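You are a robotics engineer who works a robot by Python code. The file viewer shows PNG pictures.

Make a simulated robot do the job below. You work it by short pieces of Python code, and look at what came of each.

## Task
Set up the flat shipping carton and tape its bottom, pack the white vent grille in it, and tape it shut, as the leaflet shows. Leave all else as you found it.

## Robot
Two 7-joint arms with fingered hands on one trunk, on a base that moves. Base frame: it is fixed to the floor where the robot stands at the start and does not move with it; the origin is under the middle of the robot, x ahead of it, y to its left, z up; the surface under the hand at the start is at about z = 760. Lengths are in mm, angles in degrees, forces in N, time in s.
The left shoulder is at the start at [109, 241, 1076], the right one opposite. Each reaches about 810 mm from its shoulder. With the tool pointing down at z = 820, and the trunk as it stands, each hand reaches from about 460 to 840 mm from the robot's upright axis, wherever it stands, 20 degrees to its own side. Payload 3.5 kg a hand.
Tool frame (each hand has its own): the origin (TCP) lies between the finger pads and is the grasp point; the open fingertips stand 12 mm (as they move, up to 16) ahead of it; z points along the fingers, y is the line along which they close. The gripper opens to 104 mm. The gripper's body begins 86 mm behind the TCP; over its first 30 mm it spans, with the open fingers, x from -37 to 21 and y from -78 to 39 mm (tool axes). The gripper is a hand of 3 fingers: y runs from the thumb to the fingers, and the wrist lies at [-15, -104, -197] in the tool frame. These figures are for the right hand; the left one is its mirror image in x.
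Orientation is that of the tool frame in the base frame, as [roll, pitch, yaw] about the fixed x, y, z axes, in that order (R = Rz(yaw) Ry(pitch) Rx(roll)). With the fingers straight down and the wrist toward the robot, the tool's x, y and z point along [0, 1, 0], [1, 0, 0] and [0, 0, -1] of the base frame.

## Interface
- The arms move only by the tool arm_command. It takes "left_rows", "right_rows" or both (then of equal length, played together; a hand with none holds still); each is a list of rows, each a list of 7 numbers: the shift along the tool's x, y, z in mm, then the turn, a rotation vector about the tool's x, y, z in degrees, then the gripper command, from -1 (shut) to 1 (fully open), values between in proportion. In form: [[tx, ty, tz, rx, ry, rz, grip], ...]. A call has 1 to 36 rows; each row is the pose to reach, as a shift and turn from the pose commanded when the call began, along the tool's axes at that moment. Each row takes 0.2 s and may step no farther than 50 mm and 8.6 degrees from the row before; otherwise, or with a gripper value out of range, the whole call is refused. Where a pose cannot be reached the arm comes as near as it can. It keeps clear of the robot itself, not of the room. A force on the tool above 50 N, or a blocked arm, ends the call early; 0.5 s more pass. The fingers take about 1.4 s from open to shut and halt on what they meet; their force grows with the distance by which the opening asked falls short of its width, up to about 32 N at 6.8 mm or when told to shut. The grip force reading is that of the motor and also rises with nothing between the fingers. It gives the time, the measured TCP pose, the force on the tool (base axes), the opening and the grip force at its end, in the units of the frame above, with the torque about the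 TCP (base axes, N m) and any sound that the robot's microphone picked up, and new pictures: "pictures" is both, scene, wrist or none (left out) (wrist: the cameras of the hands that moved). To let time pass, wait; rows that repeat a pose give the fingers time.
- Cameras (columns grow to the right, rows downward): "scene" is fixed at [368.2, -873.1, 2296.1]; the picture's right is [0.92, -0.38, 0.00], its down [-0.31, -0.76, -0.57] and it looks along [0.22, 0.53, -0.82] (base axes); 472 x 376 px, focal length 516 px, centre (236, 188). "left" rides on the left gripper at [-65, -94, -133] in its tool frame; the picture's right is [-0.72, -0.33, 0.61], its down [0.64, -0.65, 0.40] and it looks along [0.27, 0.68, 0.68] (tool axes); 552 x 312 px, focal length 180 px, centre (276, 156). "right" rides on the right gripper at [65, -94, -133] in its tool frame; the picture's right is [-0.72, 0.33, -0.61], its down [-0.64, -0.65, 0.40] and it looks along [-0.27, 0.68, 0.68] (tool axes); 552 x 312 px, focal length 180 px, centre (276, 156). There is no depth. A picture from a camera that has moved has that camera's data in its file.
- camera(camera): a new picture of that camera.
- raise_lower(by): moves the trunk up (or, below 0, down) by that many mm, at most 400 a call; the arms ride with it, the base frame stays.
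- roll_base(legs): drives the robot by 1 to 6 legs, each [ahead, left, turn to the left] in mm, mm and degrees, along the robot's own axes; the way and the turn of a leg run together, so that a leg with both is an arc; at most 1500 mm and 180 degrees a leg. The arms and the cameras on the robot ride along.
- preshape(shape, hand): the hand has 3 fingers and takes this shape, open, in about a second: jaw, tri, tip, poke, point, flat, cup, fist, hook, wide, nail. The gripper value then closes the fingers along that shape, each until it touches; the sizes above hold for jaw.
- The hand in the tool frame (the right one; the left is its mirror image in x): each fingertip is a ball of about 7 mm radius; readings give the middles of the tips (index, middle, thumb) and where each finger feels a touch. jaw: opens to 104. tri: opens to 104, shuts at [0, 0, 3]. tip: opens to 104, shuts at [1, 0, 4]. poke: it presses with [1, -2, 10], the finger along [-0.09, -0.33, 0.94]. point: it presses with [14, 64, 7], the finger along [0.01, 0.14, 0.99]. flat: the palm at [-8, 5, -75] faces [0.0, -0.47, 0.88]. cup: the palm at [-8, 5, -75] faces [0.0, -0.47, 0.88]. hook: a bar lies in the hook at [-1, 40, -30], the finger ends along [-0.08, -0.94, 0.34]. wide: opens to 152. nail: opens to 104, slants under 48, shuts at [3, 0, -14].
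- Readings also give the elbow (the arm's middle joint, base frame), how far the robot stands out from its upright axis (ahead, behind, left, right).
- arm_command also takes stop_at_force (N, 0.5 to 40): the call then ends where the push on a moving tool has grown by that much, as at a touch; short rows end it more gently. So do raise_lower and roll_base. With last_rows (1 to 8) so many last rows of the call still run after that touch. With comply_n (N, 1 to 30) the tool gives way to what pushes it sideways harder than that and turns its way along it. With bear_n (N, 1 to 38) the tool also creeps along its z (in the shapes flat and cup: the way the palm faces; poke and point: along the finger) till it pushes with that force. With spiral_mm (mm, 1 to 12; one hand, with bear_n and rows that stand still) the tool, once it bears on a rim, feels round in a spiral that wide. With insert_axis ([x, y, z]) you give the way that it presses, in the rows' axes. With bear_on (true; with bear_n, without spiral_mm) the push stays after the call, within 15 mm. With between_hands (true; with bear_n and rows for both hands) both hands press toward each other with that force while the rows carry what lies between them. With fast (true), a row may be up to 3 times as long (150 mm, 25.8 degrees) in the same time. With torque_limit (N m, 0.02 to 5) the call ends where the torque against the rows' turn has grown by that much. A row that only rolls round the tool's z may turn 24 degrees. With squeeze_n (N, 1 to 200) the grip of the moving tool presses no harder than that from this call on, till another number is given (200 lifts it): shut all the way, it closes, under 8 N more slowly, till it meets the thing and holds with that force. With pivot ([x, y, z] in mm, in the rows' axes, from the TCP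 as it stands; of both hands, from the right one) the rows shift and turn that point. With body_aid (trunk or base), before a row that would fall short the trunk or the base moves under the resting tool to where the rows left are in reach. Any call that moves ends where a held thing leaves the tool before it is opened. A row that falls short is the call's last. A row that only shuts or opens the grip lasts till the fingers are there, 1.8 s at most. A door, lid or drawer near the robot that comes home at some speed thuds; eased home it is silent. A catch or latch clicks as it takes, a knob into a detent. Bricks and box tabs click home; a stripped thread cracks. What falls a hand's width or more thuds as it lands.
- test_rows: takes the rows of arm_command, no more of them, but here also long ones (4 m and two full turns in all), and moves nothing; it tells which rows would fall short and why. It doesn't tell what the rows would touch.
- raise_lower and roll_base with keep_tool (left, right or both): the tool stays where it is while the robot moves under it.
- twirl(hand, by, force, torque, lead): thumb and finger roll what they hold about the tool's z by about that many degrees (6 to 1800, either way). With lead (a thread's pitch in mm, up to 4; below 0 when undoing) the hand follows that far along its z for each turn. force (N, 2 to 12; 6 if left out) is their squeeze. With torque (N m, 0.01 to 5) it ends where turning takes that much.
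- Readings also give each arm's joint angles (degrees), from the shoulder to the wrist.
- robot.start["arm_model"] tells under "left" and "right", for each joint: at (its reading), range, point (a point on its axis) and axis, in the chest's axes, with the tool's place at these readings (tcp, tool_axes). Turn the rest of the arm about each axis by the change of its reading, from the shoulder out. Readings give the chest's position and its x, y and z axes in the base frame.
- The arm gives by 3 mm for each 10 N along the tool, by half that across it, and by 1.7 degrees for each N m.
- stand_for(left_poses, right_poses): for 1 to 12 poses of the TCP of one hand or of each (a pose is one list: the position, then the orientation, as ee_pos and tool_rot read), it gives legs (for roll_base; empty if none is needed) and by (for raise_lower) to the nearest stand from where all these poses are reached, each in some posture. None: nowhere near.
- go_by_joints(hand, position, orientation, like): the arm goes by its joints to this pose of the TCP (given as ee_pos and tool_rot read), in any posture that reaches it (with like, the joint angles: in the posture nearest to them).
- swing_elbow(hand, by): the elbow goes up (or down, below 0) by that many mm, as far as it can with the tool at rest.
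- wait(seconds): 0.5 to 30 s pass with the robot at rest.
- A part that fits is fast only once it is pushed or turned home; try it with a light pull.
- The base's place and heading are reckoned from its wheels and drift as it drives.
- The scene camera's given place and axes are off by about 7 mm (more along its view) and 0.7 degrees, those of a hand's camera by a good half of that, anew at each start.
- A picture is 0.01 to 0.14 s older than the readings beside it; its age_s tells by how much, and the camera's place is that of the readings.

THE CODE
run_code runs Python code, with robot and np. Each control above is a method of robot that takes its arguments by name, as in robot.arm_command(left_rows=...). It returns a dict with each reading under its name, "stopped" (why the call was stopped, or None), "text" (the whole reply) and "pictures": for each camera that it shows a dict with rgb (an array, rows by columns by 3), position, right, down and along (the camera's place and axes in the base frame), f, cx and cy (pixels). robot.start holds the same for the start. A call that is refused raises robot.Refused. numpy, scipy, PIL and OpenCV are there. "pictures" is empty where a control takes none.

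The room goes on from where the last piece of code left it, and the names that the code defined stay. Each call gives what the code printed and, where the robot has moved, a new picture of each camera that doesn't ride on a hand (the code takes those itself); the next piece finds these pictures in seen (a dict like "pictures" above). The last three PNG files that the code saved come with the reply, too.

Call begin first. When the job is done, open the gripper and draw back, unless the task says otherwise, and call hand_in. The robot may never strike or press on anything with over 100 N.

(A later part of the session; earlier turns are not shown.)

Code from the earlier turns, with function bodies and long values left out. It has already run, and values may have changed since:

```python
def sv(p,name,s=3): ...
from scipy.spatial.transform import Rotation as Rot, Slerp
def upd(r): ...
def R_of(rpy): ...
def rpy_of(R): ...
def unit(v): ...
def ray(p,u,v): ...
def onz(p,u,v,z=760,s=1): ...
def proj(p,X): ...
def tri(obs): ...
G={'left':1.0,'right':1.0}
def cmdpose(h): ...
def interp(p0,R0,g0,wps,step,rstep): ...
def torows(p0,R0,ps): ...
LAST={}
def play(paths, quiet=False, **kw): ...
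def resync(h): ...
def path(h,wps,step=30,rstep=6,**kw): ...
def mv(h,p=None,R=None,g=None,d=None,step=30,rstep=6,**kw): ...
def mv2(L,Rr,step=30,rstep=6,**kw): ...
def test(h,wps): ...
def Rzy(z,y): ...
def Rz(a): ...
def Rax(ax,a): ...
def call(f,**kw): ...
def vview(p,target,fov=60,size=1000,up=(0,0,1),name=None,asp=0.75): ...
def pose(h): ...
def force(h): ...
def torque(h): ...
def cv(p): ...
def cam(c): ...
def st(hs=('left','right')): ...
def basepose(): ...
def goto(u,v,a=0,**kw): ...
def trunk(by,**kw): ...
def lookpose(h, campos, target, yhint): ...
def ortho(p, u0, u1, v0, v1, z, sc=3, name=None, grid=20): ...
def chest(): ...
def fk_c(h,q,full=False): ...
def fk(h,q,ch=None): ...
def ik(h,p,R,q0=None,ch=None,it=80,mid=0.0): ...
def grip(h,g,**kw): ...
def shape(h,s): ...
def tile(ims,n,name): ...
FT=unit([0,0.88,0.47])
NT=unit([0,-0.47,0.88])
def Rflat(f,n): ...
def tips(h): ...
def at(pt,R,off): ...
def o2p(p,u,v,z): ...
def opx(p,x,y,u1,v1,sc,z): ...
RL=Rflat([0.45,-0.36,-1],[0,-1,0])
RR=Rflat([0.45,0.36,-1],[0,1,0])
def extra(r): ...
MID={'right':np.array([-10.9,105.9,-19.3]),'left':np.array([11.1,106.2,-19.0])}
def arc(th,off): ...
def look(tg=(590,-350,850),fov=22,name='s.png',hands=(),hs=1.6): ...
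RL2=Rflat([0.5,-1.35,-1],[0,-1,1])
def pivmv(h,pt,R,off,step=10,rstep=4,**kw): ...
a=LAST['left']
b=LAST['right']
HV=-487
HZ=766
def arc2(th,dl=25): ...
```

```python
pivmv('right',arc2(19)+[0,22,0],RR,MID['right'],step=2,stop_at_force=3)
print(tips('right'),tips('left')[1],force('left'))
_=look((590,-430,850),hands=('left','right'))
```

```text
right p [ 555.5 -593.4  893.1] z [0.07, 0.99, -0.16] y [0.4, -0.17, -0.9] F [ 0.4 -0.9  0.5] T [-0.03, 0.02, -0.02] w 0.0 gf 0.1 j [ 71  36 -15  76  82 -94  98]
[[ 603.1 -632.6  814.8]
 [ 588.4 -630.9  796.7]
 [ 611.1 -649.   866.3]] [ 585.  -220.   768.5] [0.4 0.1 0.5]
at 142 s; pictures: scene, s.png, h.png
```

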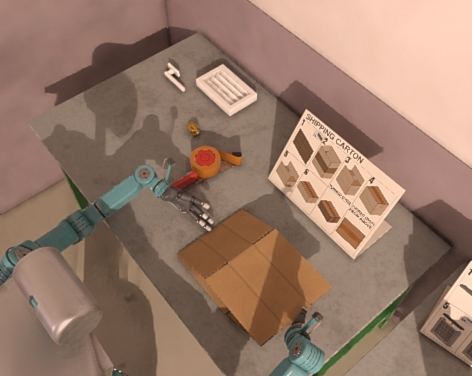

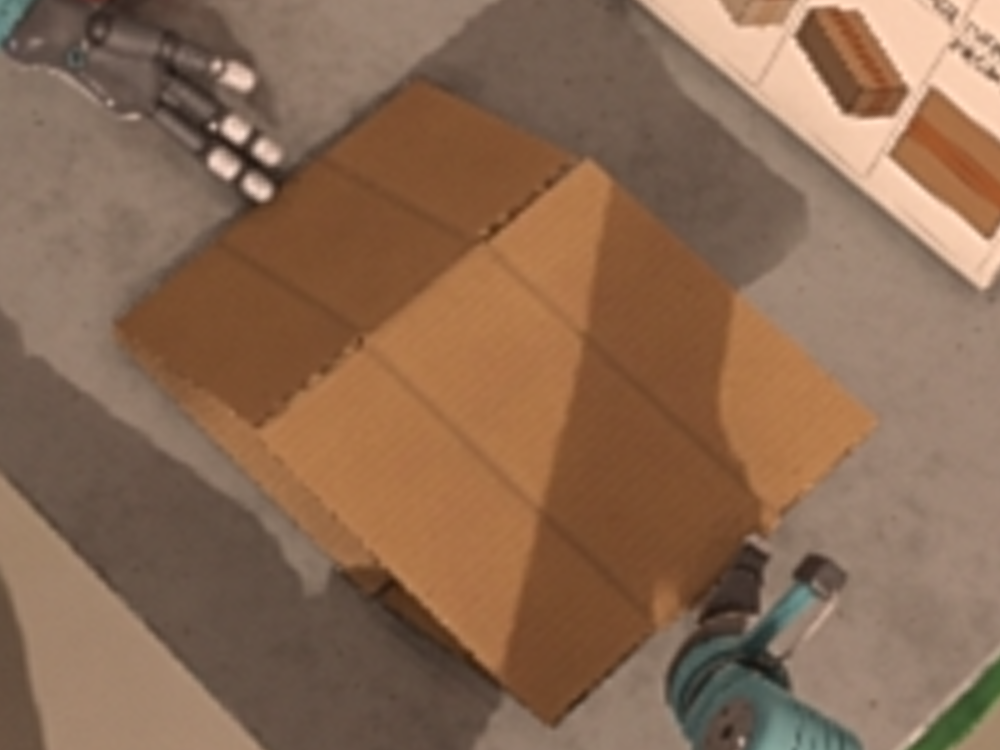

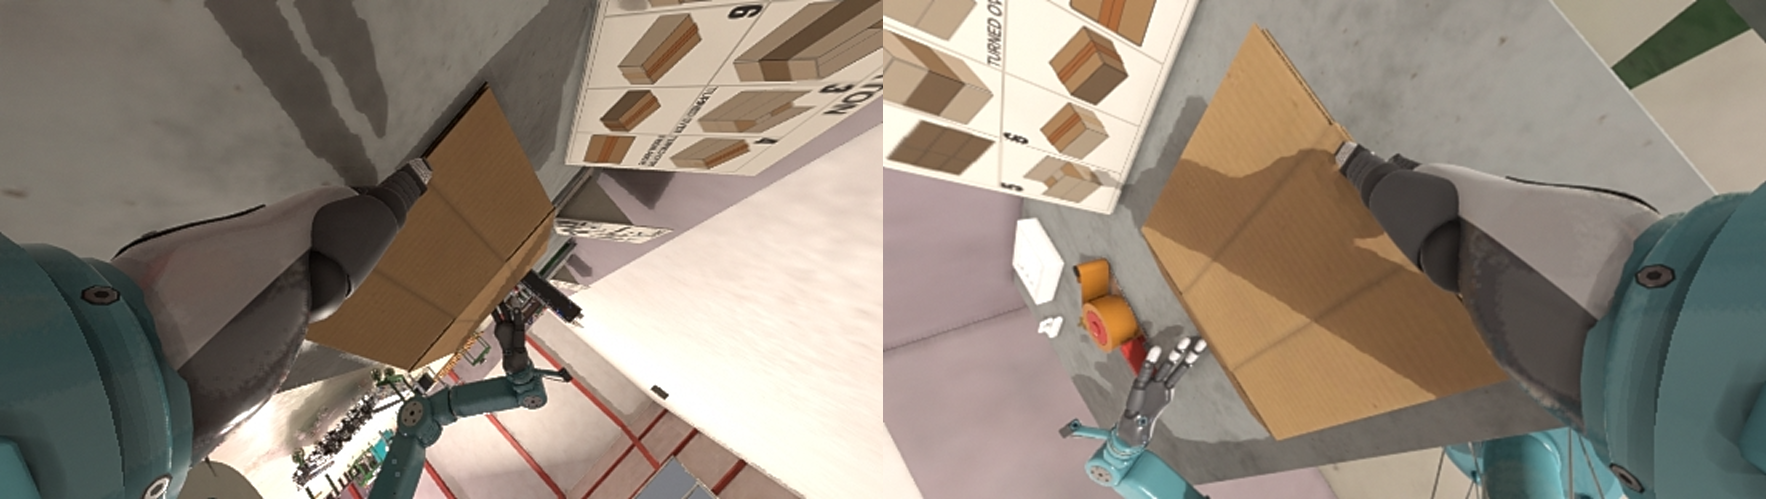

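```python
for th in range(36,101,6):
    pivmv('right',arc2(th,38),RR,MID['right'],step=8,quiet=True)
    f=force('right'); print(th,tips('right')[1],f,tips('left')[1],force('left'))
    if np.linalg.norm(f)>10: break
_=look((590,-400,850),hands=('left','right'))
```

```text
36 [ 589.  -623.4  829.1] [ 0.6 -0.1 -1.2] [ 586.3 -221.7  771.7] [-1.  -0.1  1.1]
42 [ 588.8 -612.8  843.6] [-0.6 -0.8 -0.2] [ 584.3 -223.2  773.7] [-0.3  1.3  1.1]
48 [ 586.3 -599.   856.9] [-0.2 -0.9 -0.9] [ 586.4 -215.4  767.4] [-0.2 -0.   1.5]
54 [ 589.4 -585.5  869.3] [-0.2 -1.5  0.2] [ 585.6 -219.3  771. ] [0.3 1.5 0.5]
60 [ 588.9 -571.1  878.4] [-0.8 -1.4 -0.4] [ 584.9 -222.1  771.5] [-0.   2.   1.6]
66 [ 588.1 -553.   888. ] [-0.  -2.3  0.2] [ 584.1 -219.4  769.5] [0.2 1.4 1.8]
72 [ 588.3 -538.9  893.2] [ 0.2 -1.8  0.8] [ 585.9 -220.1  771. ] [ 0.2  2.9 -0.8]
78 [ 587.5 -524.6  898.3] [ 0.2 -1.7  0.5] [ 585.8 -219.6  769. ] [-0.2  2.2  0.3]
84 [ 588.1 -511.7  901.2] [-0.9 -2.6  0. ] [ 584.8 -219.7  769.5] [ 0.3  2.9 -0.2]
90 [ 587.8 -499.3  900.9] [-0.5 -2.2  0.8] [ 586.  -219.2  769.5] [-0.5  2.6  0. ]
96 [ 587.1 -483.2  902.5] [-0.7 -1.3  0.1] [ 584.3 -218.6  769.9] [-0.4  1.7 -0.4]
at 154 s; pictures: scene, s.png, h.png
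```

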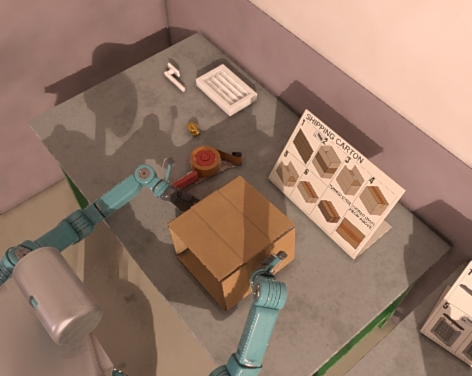

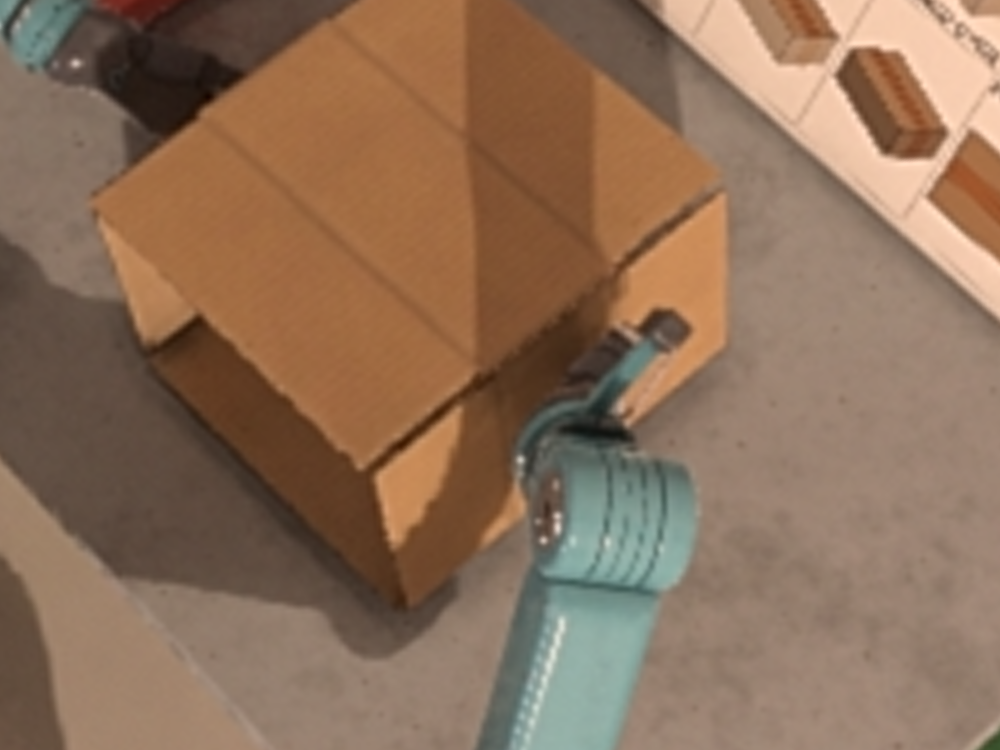

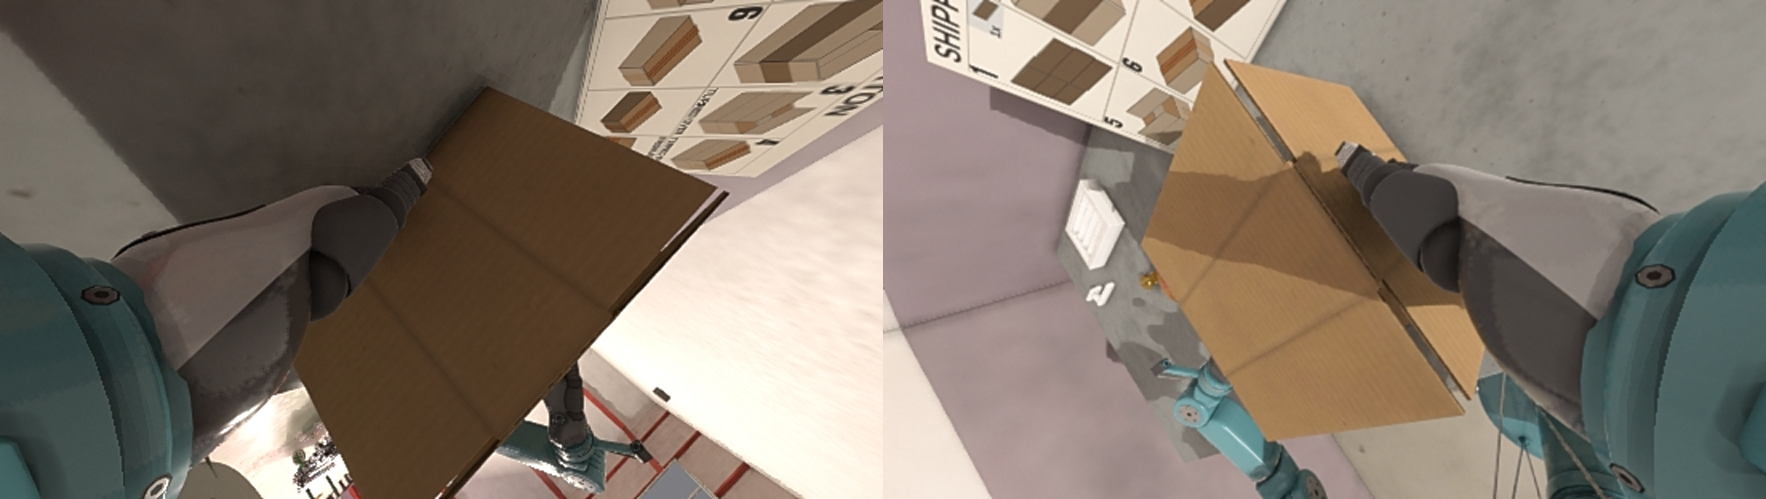

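```python
for th in range(100,129,4):
    pivmv('right',arc2(th,38),RR,MID['right'],step=8,quiet=True)
    f=force('right'); print(th,tips('right')[1],f,tips('left')[1],force('left'))
    if np.linalg.norm(f)>10: break
s1=cam('scene')
call('wait',seconds=2)
for th in range(120,59,-10):
    pivmv('right',arc2(th,38),RR,MID['right'],step=8,quiet=True)
    f=force('right'); print(th,tips('right')[1],f)
s2=cam('scene')
tile([vview(s,(590,-380,850),24,800)['rgb'] for s in (s1,s2)],2,'a.png')
```

```text
100 [ 586.1 -472.1  900.8] [-0.1 -2.3  0.4] [ 585.  -219.4  768.9] [ 0.7  2.2 -1. ]
104 [ 586.2 -463.4  900.5] [ 0.4 -1.4  0.5] [ 584.8 -219.7  768.9] [-0.6  0.9 -1.2]
108 [ 587.1 -455.8  897.3] [ 0.1 -0.4  0.8] [ 584.  -218.8  769.8] [-0.   1.3 -1.2]
112 [ 585.9 -443.3  896.6] [-0.2 -2.   0.8] [ 585.6 -219.6  770.3] [-0.4  2.1 -1.1]
116 [ 586.  -435.4  891.2] [ 0.7 -1.8 -0.1] [ 583.6 -219.8  770.6] [ 0.3  2.5 -2. ]
120 [ 588.8 -427.5  888.5] [ 0.7 -1.7  1.5] [ 584.5 -219.2  771.7] [-0.5  2.5 -0.8]
124 [ 585.7 -415.3  884.4] [ 0.5 -2.   0.7] [ 584.2 -220.5  770.8] [ 0.1  1.5 -1.2]
128 [ 586.8 -407.7  877.9] [ 1.2 -1.4  0.4] [ 585.1 -221.6  774.8] [ 0.1  0.9 -1.6]
120 [ 587.  -426.3  887.2] [ 0.5  0.2 -0.1]
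110 [ 587.1 -447.8  895.7] [ 0.5  0.1 -0.7]
100 [ 587.2 -471.4  901.2] [ 0.3  0.1 -0.4]
90 [ 586.7 -495.5  901.2] [0.7 0.1 0.3]
80 [ 587.3 -519.5  897.7] [0.7 0.7 0.7]
70 [ 587.5 -542.3  891.7] [-0.6 -0.6 -0.4]
60 [ 587.7 -568.7  876.6] [ 0.8 -0.1  0.7]
at 171 s; pictures: scene, a.png
```

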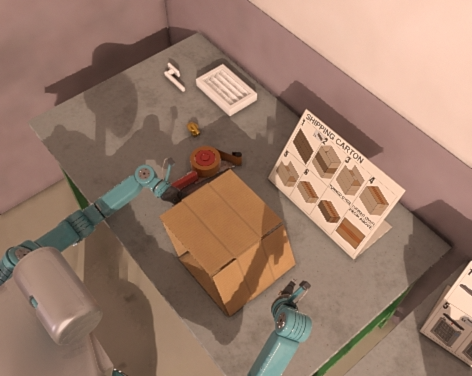

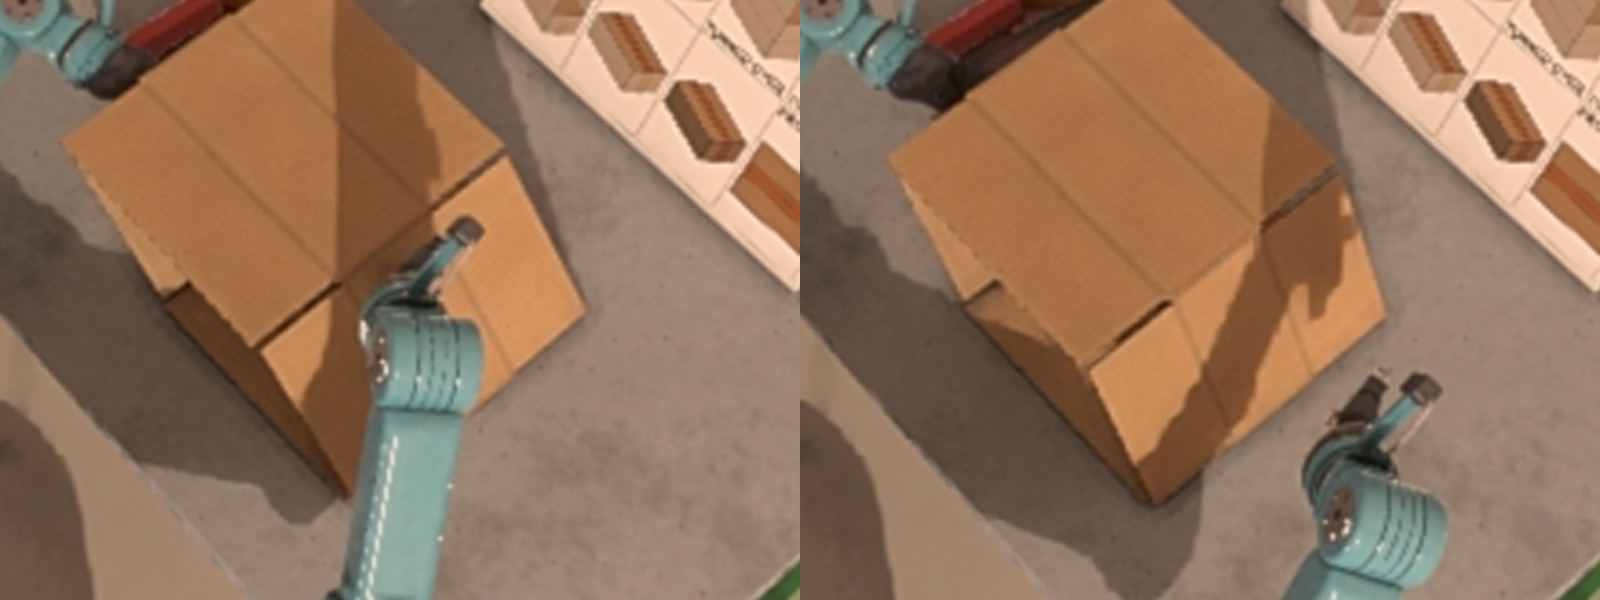

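```python
RR2=Rflat([0.5,1.0,-1],[0,1,1])
pivmv('right',[588,-530,800],RR2,MID['right'],step=15,quiet=True)
pivmv('right',[588,-500,772],RR2,MID['right'],step=6,quiet=True,stop_at_force=4)
pivmv('left',[586,-140,835],RL2,MID['left'],step=15,quiet=True)
RL3=Rflat([0.45,-0.7,-1],[0,-1,0])
pivmv('left',[586,-135,885],RL3,MID['left'],step=15,quiet=True)
def arc3(th,r=137):  # th = lean measured from the left side (90 = upright, >90 leans to the right)
    t=np.radians(th); er=np.array([np.cos(t),np.sin(t)]); en=np.array([np.sin(t),-np.cos(t)])
    q=np.array([-230,HZ])+r*er+9*en
    return np.array([586,q[0],q[1]])
for th in range(60,111,5):
    pivmv('left',arc3(th),RL3,MID['left'],step=8,quiet=True)
    f=force('left'); print(th,tips('left')[1],f,tips('right')[1],force('right'))
    if np.linalg.norm(f)>8: break
s1=cam('scene')
for th in range(100,59,-10):
    pivmv('left',arc3(th),RL3,MID['left'],step=8,quiet=True)
s2=cam('scene')
tile([vview(s,(590,-340,870),24,800)['rgb'] for s in (s1,s2)],2,'a.png')
_=look((590,-340,870),hands=('left','right'))
```

```text
60 [ 582.5 -156.8  883. ] [-0.1 -0.6  0. ] [ 587.5 -498.1  771.7] [-0.1  0.5  0.3]
65 [ 584.  -167.   888.8] [ 0.8  0.2 -0.1] [ 587.5 -498.1  771.7] [-0.8  0.2  0.3]
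70 [ 583.5 -176.6  894.1] [-0.1 -0.1  0.2] [ 587.5 -498.1  771.7] [ 0.2 -0.9 -0.7]
75 [ 586.8 -188.   895.8] [0.1 0.6 0.7] [ 586.9 -498.6  771.1] [-0.6 -0.9  0.4]
80 [ 585.9 -198.6  901.1] [ 0.1  0.7 -0.6] [ 586.6 -495.9  773.9] [ 0.5  0.8 -0.3]
85 [ 585.4 -211.6  904.6] [-0.8  0.  -0.1] [ 586.3 -496.5  771.6] [-0.1 -0.7 -0.9]
90 [ 586.9 -220.6  904.6] [ 0.4  0.3 -0.2] [ 586.4 -497.3  770.6] [ 0.2 -0.5 -0.7]
95 [ 586.2 -229.1  901. ] [0.2 0.6 0.6] [ 586.6 -499.1  769.6] [-1.  -0.1 -0.7]
100 [ 586.8 -244.8  901.7] [-0.1  0.8 -0.8] [ 586.7 -499.1  769.6] [-0.1 -1.3  0. ]
105 [ 587.5 -255.3  900.1] [ 1.   1.2 -0.3] [ 586.6 -498.9  770.5] [-0.6 -1.2 -1.3]
110 [ 583.9 -267.6  897.1] [ 0.4  0.8 -0.1] [ 586.5 -498.2  771.2] [ 0.3 -1.9 -0.8]
at 195 s; pictures: scene, a.png, s.png, h.png
```

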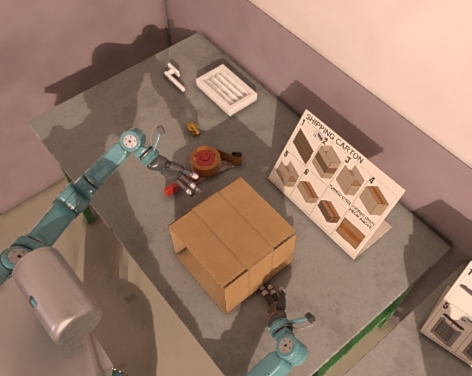

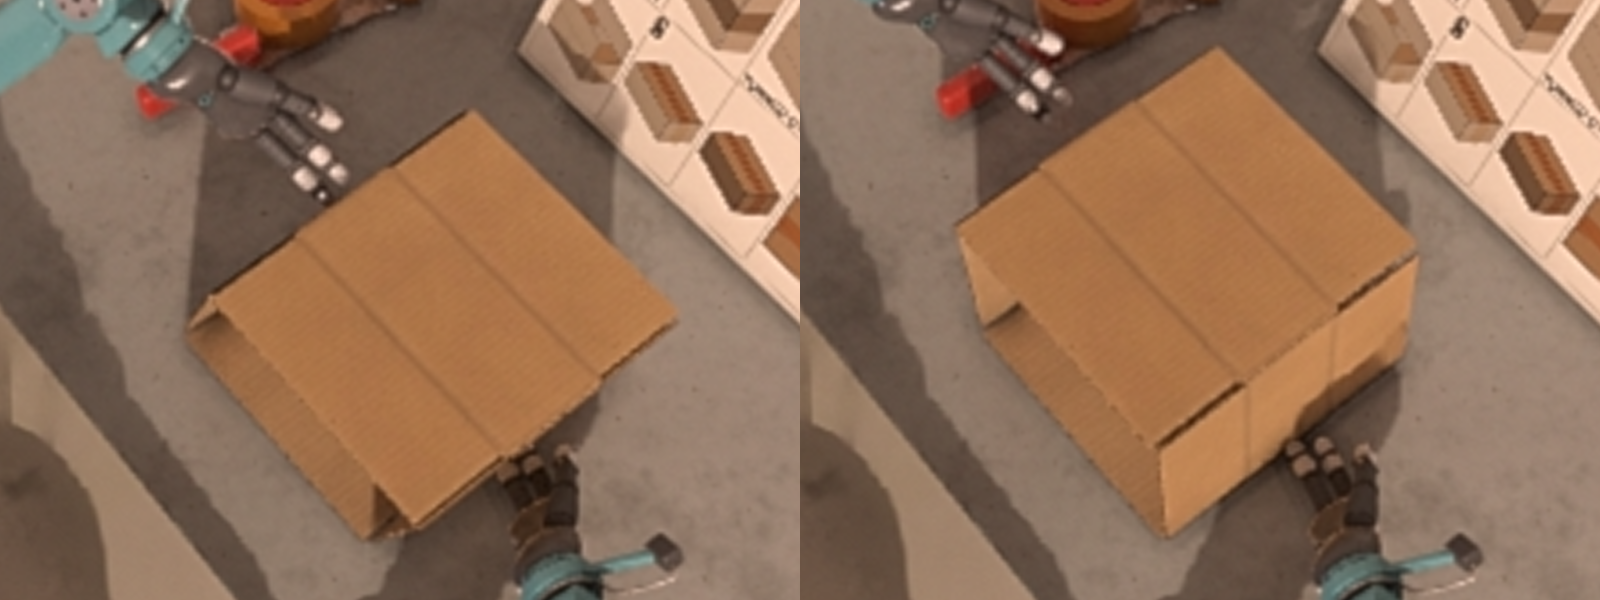

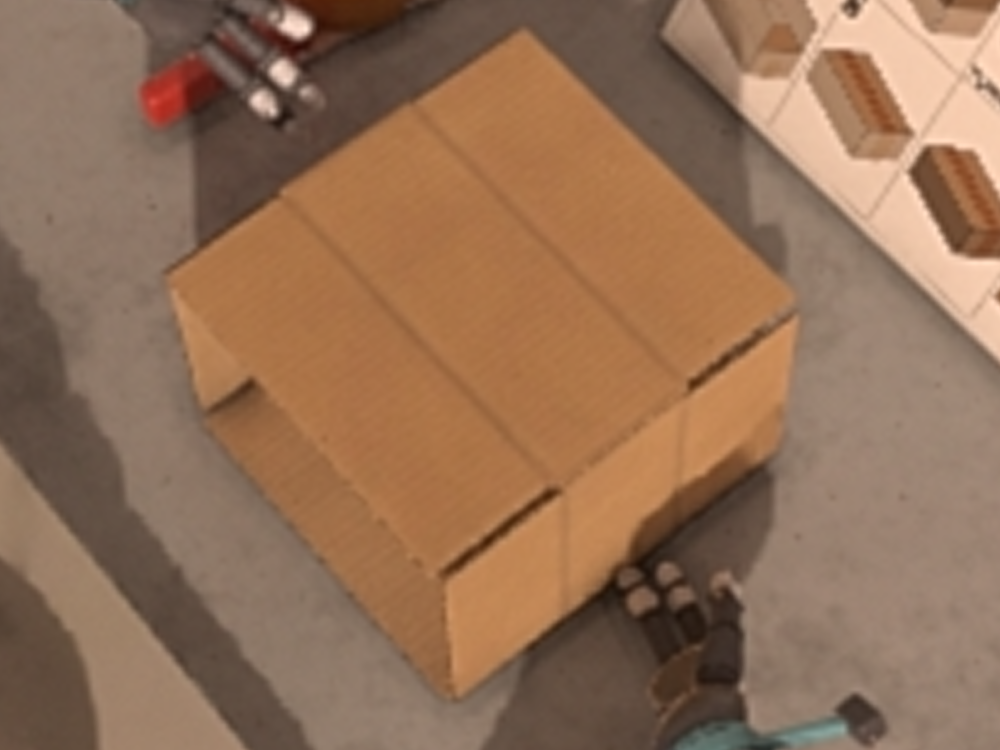

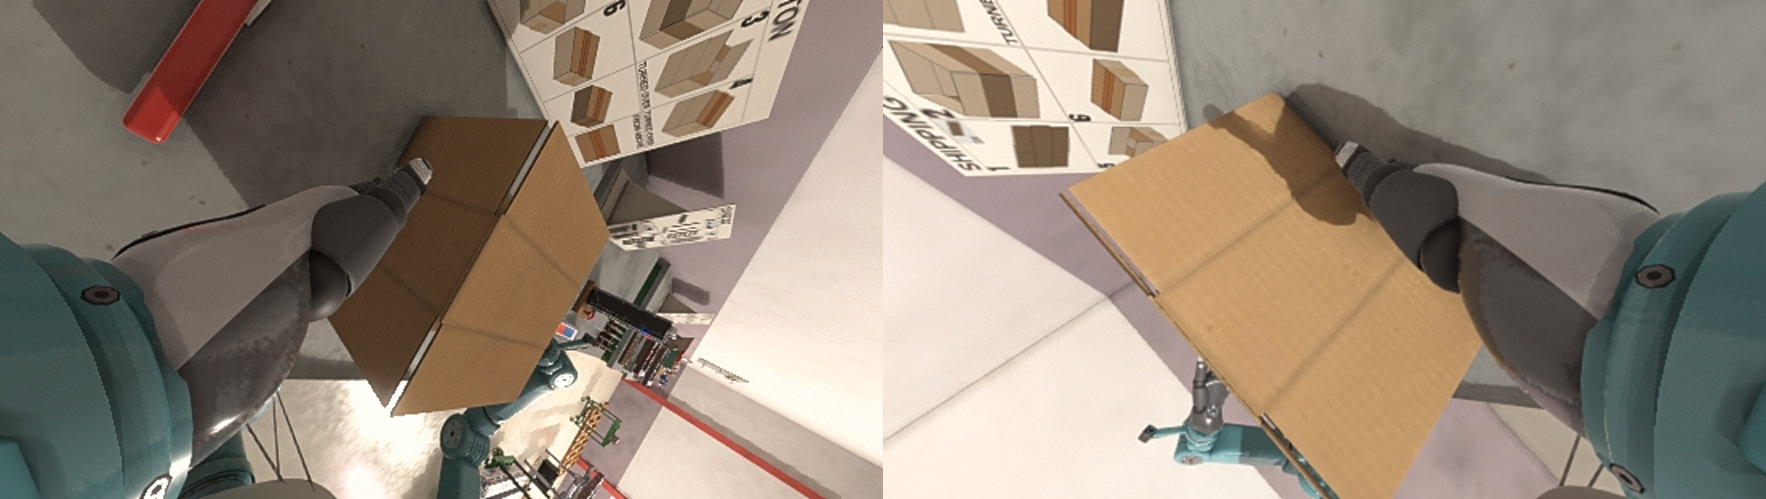

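```python
def onpl(p,u,v,ax,val,s=1):
    o,d=ray(p,u/s,v/s); return o+d*(val-o[ax])/d[ax]
a=LAST['left'];b=LAST['right']
print(onz(a,426,116,764,1.6),onpl(a,552,122,0,722,1.6),onz(a,552,122,937,1.6),onz(a,500,212,939,1.6),onz(a,442,322,939,1.6),onz(a,394,414,939,1.6))
print(onz(b,1280-883,92,765,1.6),onpl(b,1068-883,189,0,722,1.6),onz(b,1157-883,294,938,1.6),onz(b,1262-883,415,938,1.6))
IDX={'right':np.array([11.9,96.8,-25.0]),'left':np.array([-11.1,94.5,-20.0])}
PADC={h:(IDX[h]+MID[h])/2 for h in IDX}
def Rpad(h,f,n,beta=18):
    # both fingertips on a plane with inward normal n, fingers running along f
    m=NT*np.cos(np.radians(beta))+FT*np.sin(np.radians(beta)); d=IDX[h]-MID[h]
    m=m.copy(); m[0]=-(d[1:]@m[1:])/d[0]; m=unit(m); ft=unit(FT-m*(FT@m))
    n=unit(n); f=np.array(f,float); f=unit(f-n*(f@n))
    return np.stack([f,n,np.cross(f,n)],1)@np.stack([ft,m,np.cross(ft,m)],1).T
for h,s,v in(('left',-1,-223),('right',1,-497)):
    q=None
    for el,z in((5,850),(5,945),(35,945),(65,945),(95,945),(95,898)):
        R=Rpad(h,[np.cos(np.radians(el)),0,-np.sin(np.radians(el))],[0,s,0]); p=at([570,v,z],R,PADC[h])
        q,e1,e2=ik(h,p,R,q,mid=0.3); print(h,el,q,round(e1,1),round(e2,1),fk(h,q)[2][[3,5]].ravel())
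```

```text
[ 718.1 -218.6  764. ] [ 722.  -220.6  937.9] [ 722.9 -221.8  937. ] [ 632.7 -219.3  939. ] [ 527.3 -226.4  939. ] [ 436.6 -233.1  939. ]
[ 721.2 -494.7  765. ] [ 722.  -488.9  934.9] [ 566.  -729.7  938. ] [ 599.8 -765.1  938. ]
left 5 [ 29.2  34.  -19.2 118.3  60.  -26.2  76.4] 0.0 0.0 [104.5  47.7 767.9 336.2 -84.9 852.1]
left 5 [ 38.8  29.9 -12.2 126.1  53.8 -44.9  90. ] 0.0 0.0 [148.5  31.5 775.2 336.2 -84.9 947.1]
left 35 [ 63.9  31.7 -16.5 119.3  63.7 -76.4 119.7] 0.0 0.0 [ 235.9   37.   849.5  368.6  -84.9 1063.7]
left 65 [ 94.9  36.8 -41.1  91.4  91.  -82.7 132.9] 0.0 0.0 [ 282.3   50.6  974.8  454.9  -84.9 1148.5]
left 95 [118.2  20.1 -65.5  38.  115.1 -98.8 124.4] 0.0 0.0 [ 317.2  -36.5 1073.7  572.   -84.9 1178.7]
left 95 [113.1  24.5 -68.9  46.7 117.3 -92.7 124.5] 0.0 0.0 [ 315.   -14.8 1046.   572.1  -84.9 1131.7]
right 5 [ 28.1  24.4  -9.6 118.2  60.6 -43.4  57.5] 0.0 0.0 [  97.3 -714.8  745.8  337.1 -634.   865.4]
right 5 [ 40.4  25.9  -8.1 125.1  55.8 -56.2  74.3] 0.0 0.0 [ 151.5 -722.8  770.7  337.1 -634.   960.4]
right 35 [ 68.6  36.  -21.  115.6  70.5 -77.4 106.8] 0.0 0.0 [ 232.1 -764.6  873.4  376.  -634.  1074.8]
right 65 [100.7  37.9 -48.7  85.5  99.2 -84.1 115.8] 0.0 0.0 [ 275.1 -764.3  997.7  466.9 -634.  1154.4]
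right 95 [ 122.9    8.5  -67.1   11.3  113.9 -110.2   98.4] 1.5 0.2 [ 315.3 -614.6 1099.   583.2 -634.  1177.4]
right 95 [ 115.3   17.9  -70.    31.9  118.8 -102.   104.5] 0.1 0.0 [ 316.8 -663.6 1057.7  585.3 -634.  1130.8]
at 195 s; pictures: none, as the robot has not moved
```

```python
def piv2(L,Rr,offs=None,step=15,rstep=4,**kw):
    offs=offs or PADC; tg={'left':L,'right':Rr}; n=1; a0={}
    for h,w in tg.items():
        p0,R0=cmdpose(h); a0[h]=(p0+R0@offs[h],R0); n=max(n,len(interp(*a0[h],G[h],[w],step,rstep)))
    ps={}
    for h,w in tg.items():
        p0,R0=a0[h]; p1=np.array(w[0],float); rv=Rot.from_matrix(R0.T@w[1]).as_rotvec(); ps[h]=[]
        for i in range(1,n+1):
            R=R0@Rot.from_rotvec(rv*i/n).as_matrix(); ps[h].append((p0+(p1-p0)*i/n-R@offs[h],R,G[h]))
    return play(ps,**kw)
def RP(h,el,beta=18): return Rpad(h,[np.cos(np.radians(el)),0,-np.sin(np.radians(el))],[0,-1 if h=='left' else 1,0],beta)
pivmv('right',[588,-540,830],RR2,MID['right'],step=15,quiet=True)
piv2(([584,-190,875],RP('left',0)),([584,-525,875],RP('right',0)),quiet=True)
piv2(([584,-205,851],RP('left',0)),([584,-510,851],RP('right',0)))
print(tips('left'),tips('right'))
_=look((590,-360,870),26,hands=('left','right'))
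```

```text
left p [ 487.2 -242.5  854.5] z [0.17, -0.98, 0.05] y [0.98, 0.17, -0.03] F [ 0.6 -0.1 -0.4] T [0.03, 0.03, 0.02] w 0.2 gf 0.1 j [ 29  34 -18 113  78 -22  55]
  right p [ 487.5 -472.1  837.1] z [0.18, 0.97, -0.16] y [0.98, -0.17, 0.08] F [ 0.2 -0.3  0.6] T [0.0, 0.0, 0.02] w 96.1 gf 0.1 j [ 28  22  -7 113  69 -41  44]
[[ 577.9 -202.2  863.4]
 [ 588.1 -205.1  839.8]
 [ 536.5 -184.4  891. ]] [[ 576.7 -510.5  860.3]
 [ 586.8 -507.2  837. ]
 [ 533.3 -521.4  888.6]]
at 202 s; pictures: scene, s.png, h.png
```

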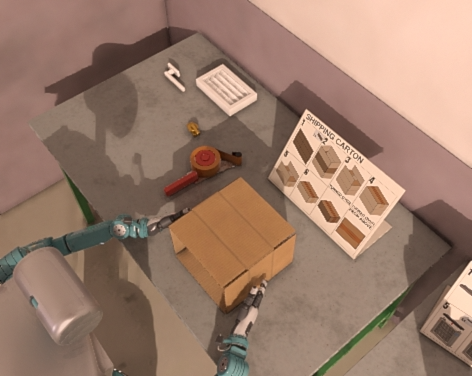

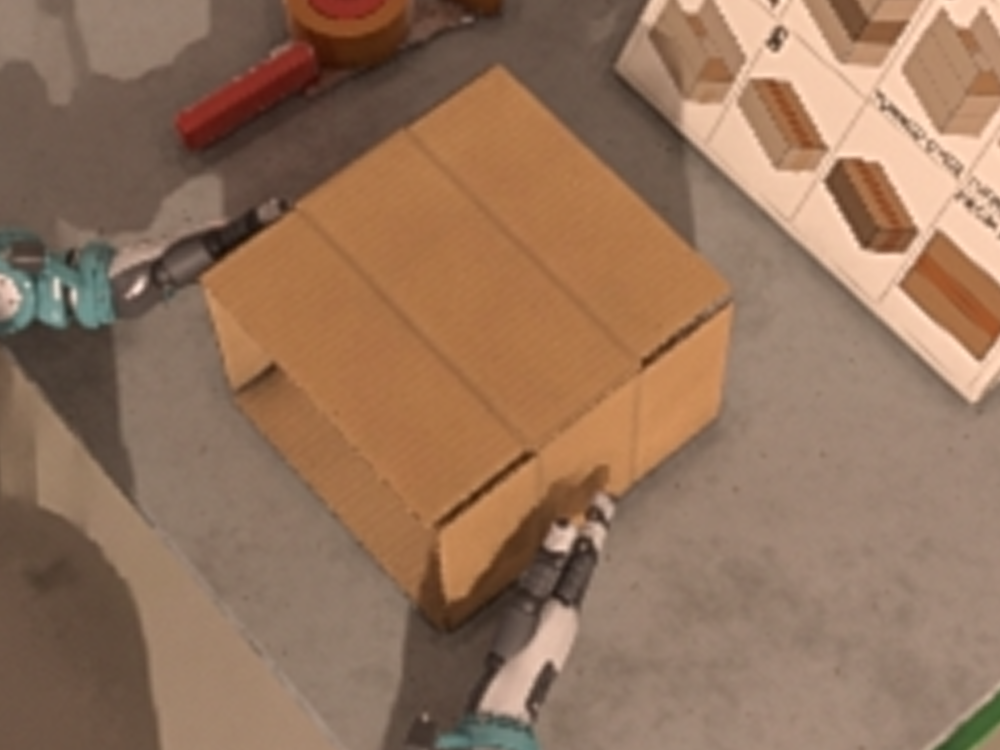

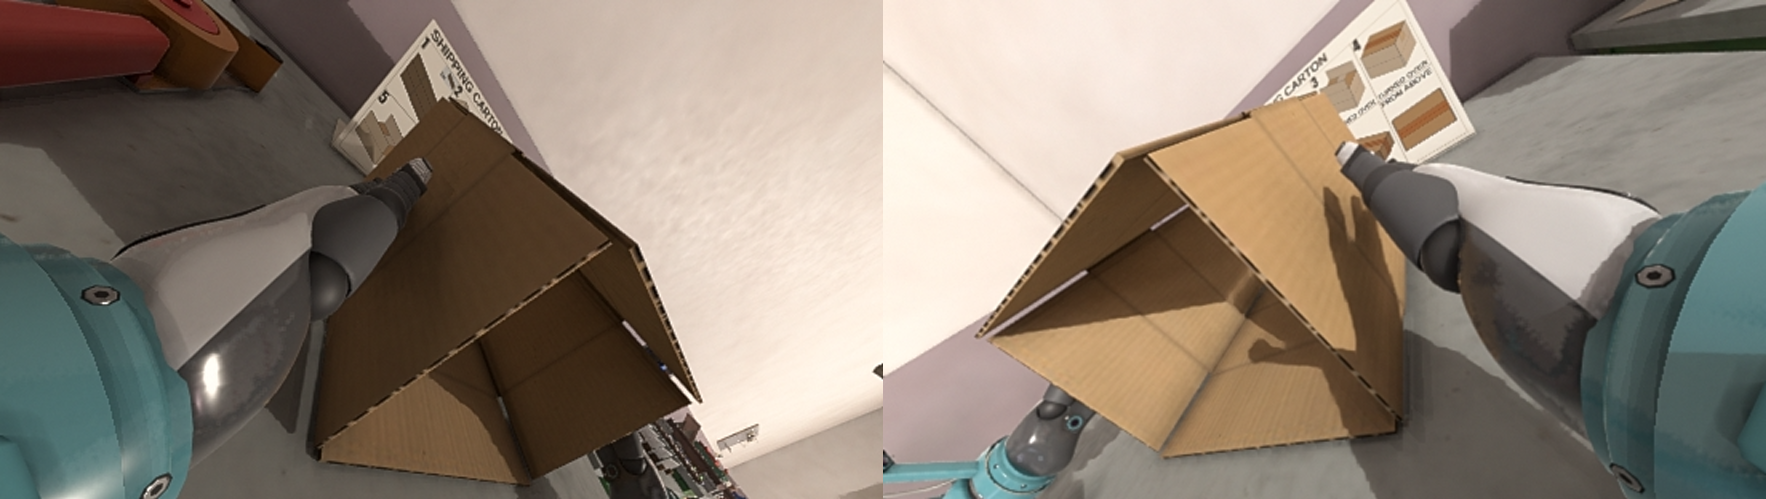

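```python
a=LAST['left'];b=LAST['right']
def T2(pa,pb,s=1.6,o=883): return tri([(LAST['left'],pa[0]/s,pa[1]/s),(LAST['right'],(pb[0]-o)/s,pb[1]/s)])
for n,pa,pb in [('top L',(637,247),(977,335)),('top R',(702,400),(1116,157)),('sL top',(610,243),(988,340)),('sR top',(690,405),(1147,157)),('bot L',(322,458),(1165,457)),('bot R',(529,482),(1396,430))]:
    print(n,T2(pa,pb))
vl,vr=-205,-510
for i in range(14):
    vl-=2;vr+=2
    piv2(([584,vl,851],RP('left',0)),([584,vr,851],RP('right',0)),quiet=True)
    fl,fr=force('left'),force('right'); print(vl,vr,fl,fr,tips('left')[:2,1],tips('right')[:2,1])
    if fl[1]-fr[1]>9: break
```

```text
top L (array([ 446. , -237. ,  948.6]), [2.5, 2.5])
top R (array([ 447. , -481.3,  946.7]), [2.1, 2.1])
sL top (array([ 448.8, -229. ,  941.7]), [2.8, 2.8])
sR top (array([ 448.9, -490.2,  938.5]), [3.9, 3.9])
bot L (array([ 445.1, -232.2,  764. ]), [4.4, 4.4])
bot R (array([ 451.5, -482.5,  764. ]), [3.5, 3.5])
-207 -508 [ 0.  -0.3  0.1] [-0.9 -0.3  0.4] [-202.8 -205.7] [-507.4 -504.2]
-209 -506 [-0.9  0.6 -0.2] [-1.5 -0.2 -0.5] [-205.2 -208.2] [-504.4 -501.2]
-211 -504 [ 0.3  0.4 -0.5] [-0.4 -0.7  0.3] [-207.5 -210. ] [-502.5 -499.2]
-213 -502 [ 0.5 -0.1 -1. ] [ 0.5 -0.   0. ] [-209.8 -214.4] [-500.9 -497.6]
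-215 -500 [-0.2  1.   0. ] [ 0.3 -0.3 -0.7] [-211.9 -215.1] [-498.6 -495.4]
-217 -498 [0.7 1.2 0.2] [-0.1 -1.  -0.6] [-213.5 -215.1] [-497.6 -494.2]
-219 -496 [-0.2  2.   0.5] [ 0.1 -1.4  0.1] [-214.4 -217.8] [-495.9 -497.5]
-221 -494 [ 0.3  3.2 -0.3] [ 1.  -2.7  1. ] [-215.  -215.6] [-495.3 -497.5]
-223 -492 [0.7 3.5 0.3] [-0.2 -2.3  0.1] [-215.3 -217.7] [-493.9 -495. ]
-225 -490 [-0.1  5.7 -0.7] [-0.4 -4.6  0.8] [-215.2 -217.3] [-494.6 -496.4]
at 209 s; pictures: scene
```

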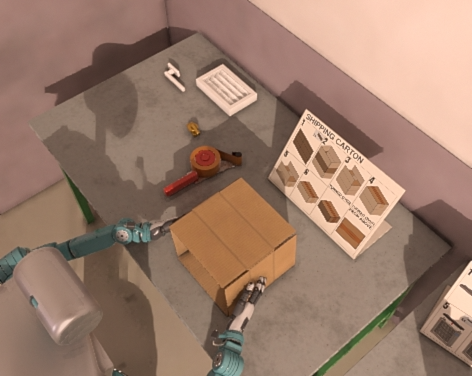

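```python
vl,vr=-226,-489
def hold2(u,z,el,dv=0,**kw):
    return piv2(([u,vl+dv,z],RP('left',el)),([u,vr+dv,z],RP('right',el)),**kw)
hold2(584,885,0,step=8)
hold2(560,945,0,step=10)
hold2(550,950,35,step=10,rstep=3)
_=look((560,-360,930),28,hands=('left','right'))
```

```text
left p [ 488.8 -260.3  887. ] z [0.2, -0.98, 0.04] y [0.98, 0.2, -0.03] F [0.1 6.7 0. ] T [0.08, 0.06, 0.7] w 95.8 gf 0.0 j [ 31  28 -14 118  61 -30  70]
  right p [ 488.7 -454.5  869.7] z [0.21, 0.97, -0.16] y [0.98, -0.2, 0.08] F [ 0.4 -7.2  0. ] T [0.05, 0.06, -0.7] w 95.9 gf 0.0 j [ 31  20  -8 118  58 -45  55]
  left p [ 466.1 -258.6  947.3] z [0.2, -0.98, 0.04] y [0.98, 0.2, -0.03] F [ 0.5  7.1 -1.5] T [0.05, 0.06, 0.75] w 0.2 gf 0.0 j [ 34  26 -10 128  52 -42  83]
  right p [ 464.2 -455.5  930. ] z [0.21, 0.96, -0.16] y [0.98, -0.2, 0.08] F [ 0.3 -7.3 -0.4] T [0.1, 0.04, -0.74] w 0.0 gf 0.0 j [ 35  20  -5 128  52 -55  67]
  left p [ 474.4 -259.  1005.4] z [0.19, -0.98, -0.08] y [0.79, 0.2, -0.58] F [-0.2  8.2 -0.2] T [0.45, 0.05, 0.61] w 96.1 gf 0.0 j [ 62  27 -11 124  60 -85 121]
  right p [ 465.5 -454.3  993.4] z [0.09, 0.97, -0.25] y [0.85, -0.2, -0.5] F [-0.3 -7.9 -0.6] T [-0.38, 0.09, -0.64] w 0.0 gf 0.1 j [ 64  21  -8 121  61 -95 105]
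at 216 s; pictures: scene, s.png, h.png
```

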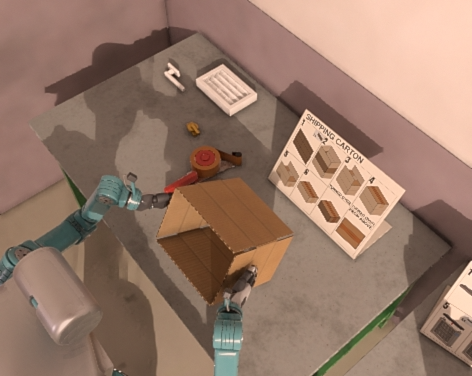

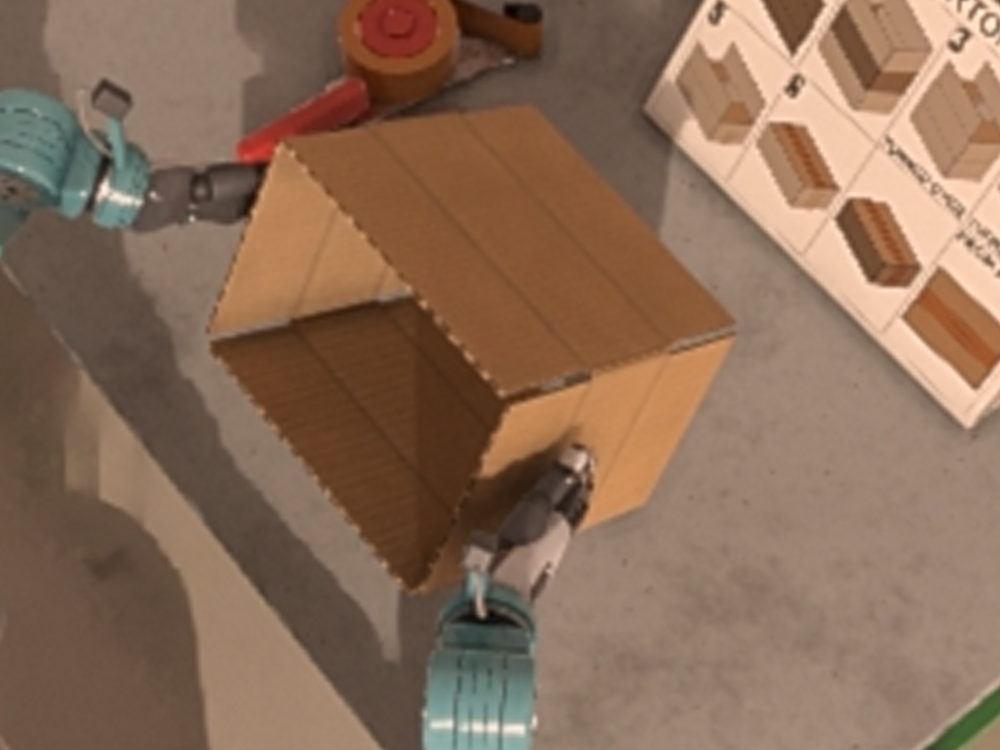

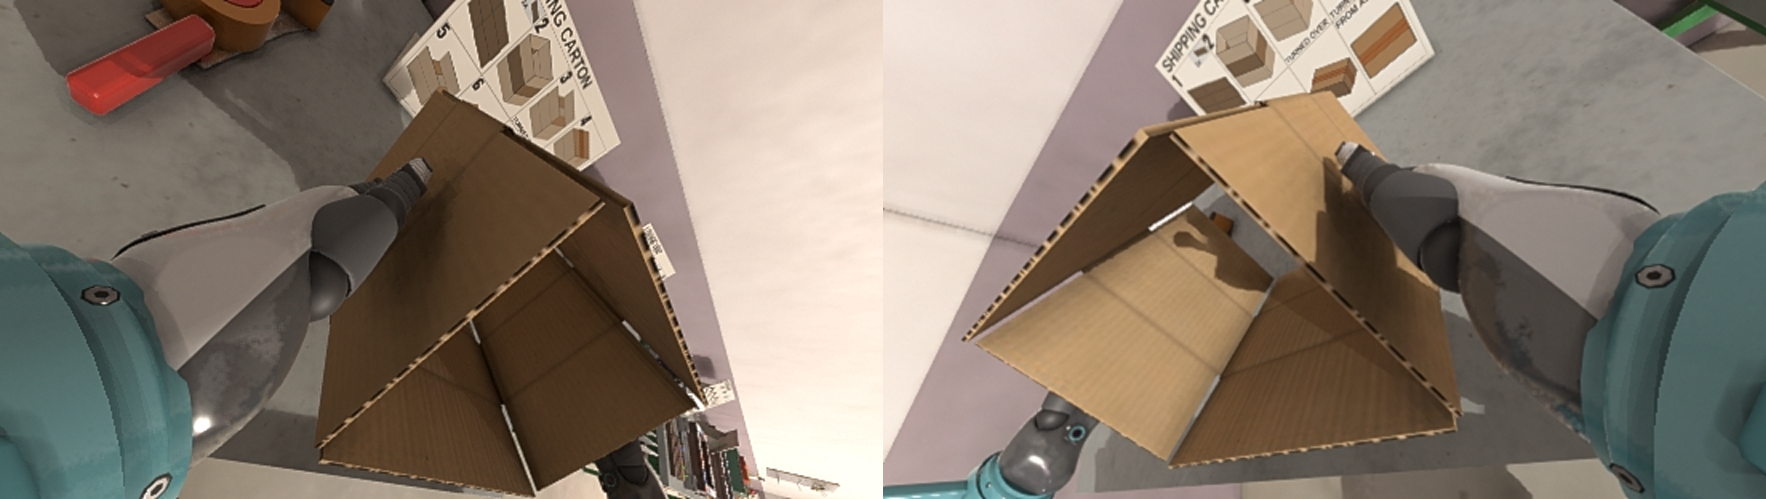

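```python
hold2(540,945,60,step=10,rstep=3)
hold2(540,925,90,step=10,rstep=3)
_=look((540,-360,930),28,hands=('left','right'))
```

```text
left p [ 494.9 -260.3 1027.2] z [0.14, -0.98, -0.15] y [0.47, 0.2, -0.86] F [-0.4  7.1 -0.1] T [0.68, -0.0, 0.3] w 0.1 gf 0.0 j [  80   25  -17  105   73 -101  135]
  right p [ 479.5 -453.1 1018.9] z [-0.03, 0.97, -0.26] y [0.56, -0.2, -0.81] F [ 0.1 -7.1 -0.9] T [-0.62, 0.05, -0.35] w 96.2 gf 0.1 j [  84   27  -21  100   80 -101  122]
  left p [ 543.  -259.7 1019.3] z [0.04, -0.98, -0.21] y [-0.03, 0.21, -0.98] F [-0.   7.7 -1. ] T [0.77, -0.01, -0.1] w 96.1 gf 0.0 j [ 100   23  -35   67   92 -105  138]
  right p [ 526.5 -455.3 1017.6] z [-0.16, 0.96, -0.21] y [0.08, -0.2, -0.98] F [ 0.  -8.5  0.5] T [-0.72, 0.04, 0.01] w 0.2 gf 0.0 j [ 104   23  -42   60   99 -107  121]
at 222 s; pictures: scene, s.png, h.png
```

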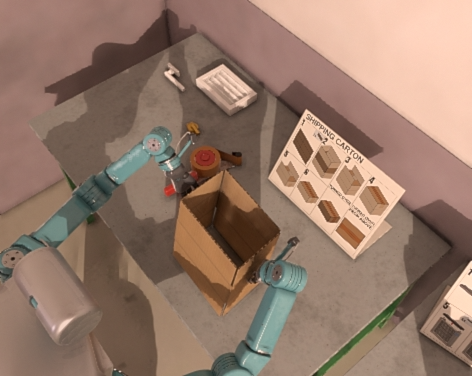

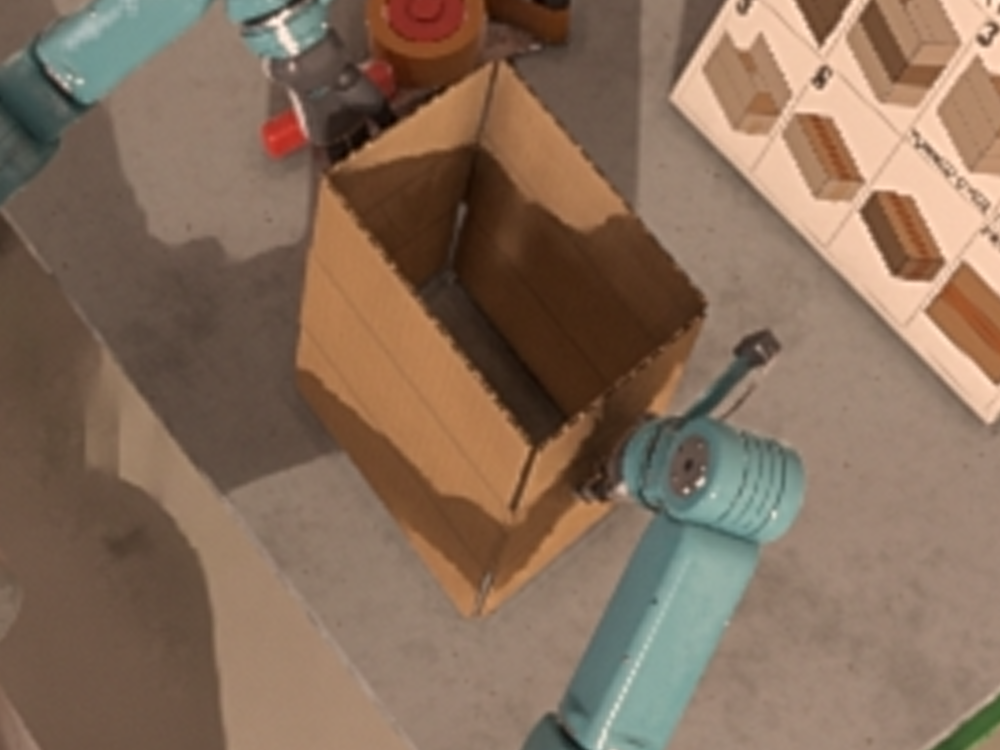

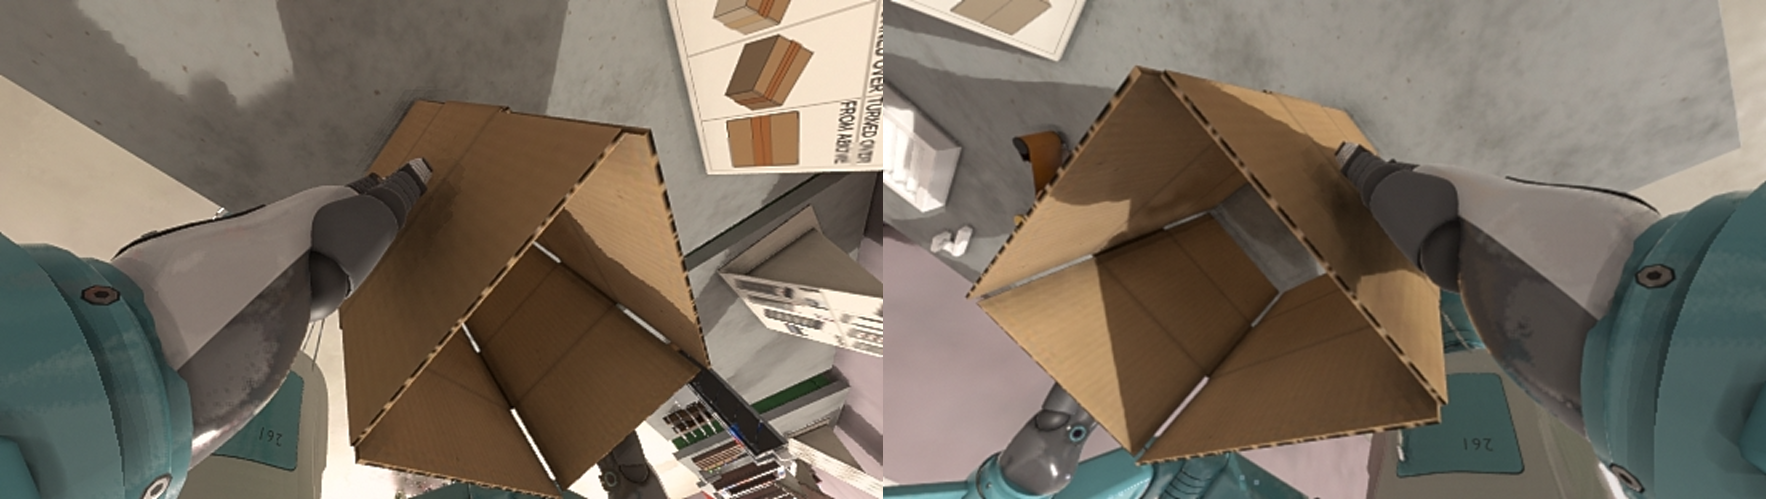

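```python
for n,pa,pb in [('far L',(649,131),(967,296)),('far R',(710,365),(1137,68)),('near L',(357,460),(1139,462)),('near R',(560,497),(1440,421))]:
    print(n,T2(pa,pb))
for z in range(912,888,-2):
    hold2(540,z,90,quiet=True,step=5)
    fl,fr=force('left'),force('right'); print(z,fl,fr)
    if fl[2]+fr[2]>1.5: break
```

```text
far L (array([ 665.2, -228.9, 1039.3]), [2.6, 2.6])
far R (array([ 657.2, -479.1, 1036.9]), [2.5, 2.5])
near L (array([ 486.1, -246.3, 1074. ]), [4.6, 4.6])
near R (array([ 477.1, -500.5, 1066.5]), [3.3, 3.3])
912 [-0.7  7.1 -0.2] [-0.3 -7.8  0.1]
910 [ 1.4  7.7 -1. ] [ 0.6 -6.8 -0.6]
908 [ 0.1  9.6 -0.9] [-1.  -7.9 -0.5]
906 [-0.5  7.  -1.2] [-0.1 -7.5  0.7]
904 [0.6 9.  0.8] [-0.2 -8.   3.6]
at 226 s; pictures: scene
```

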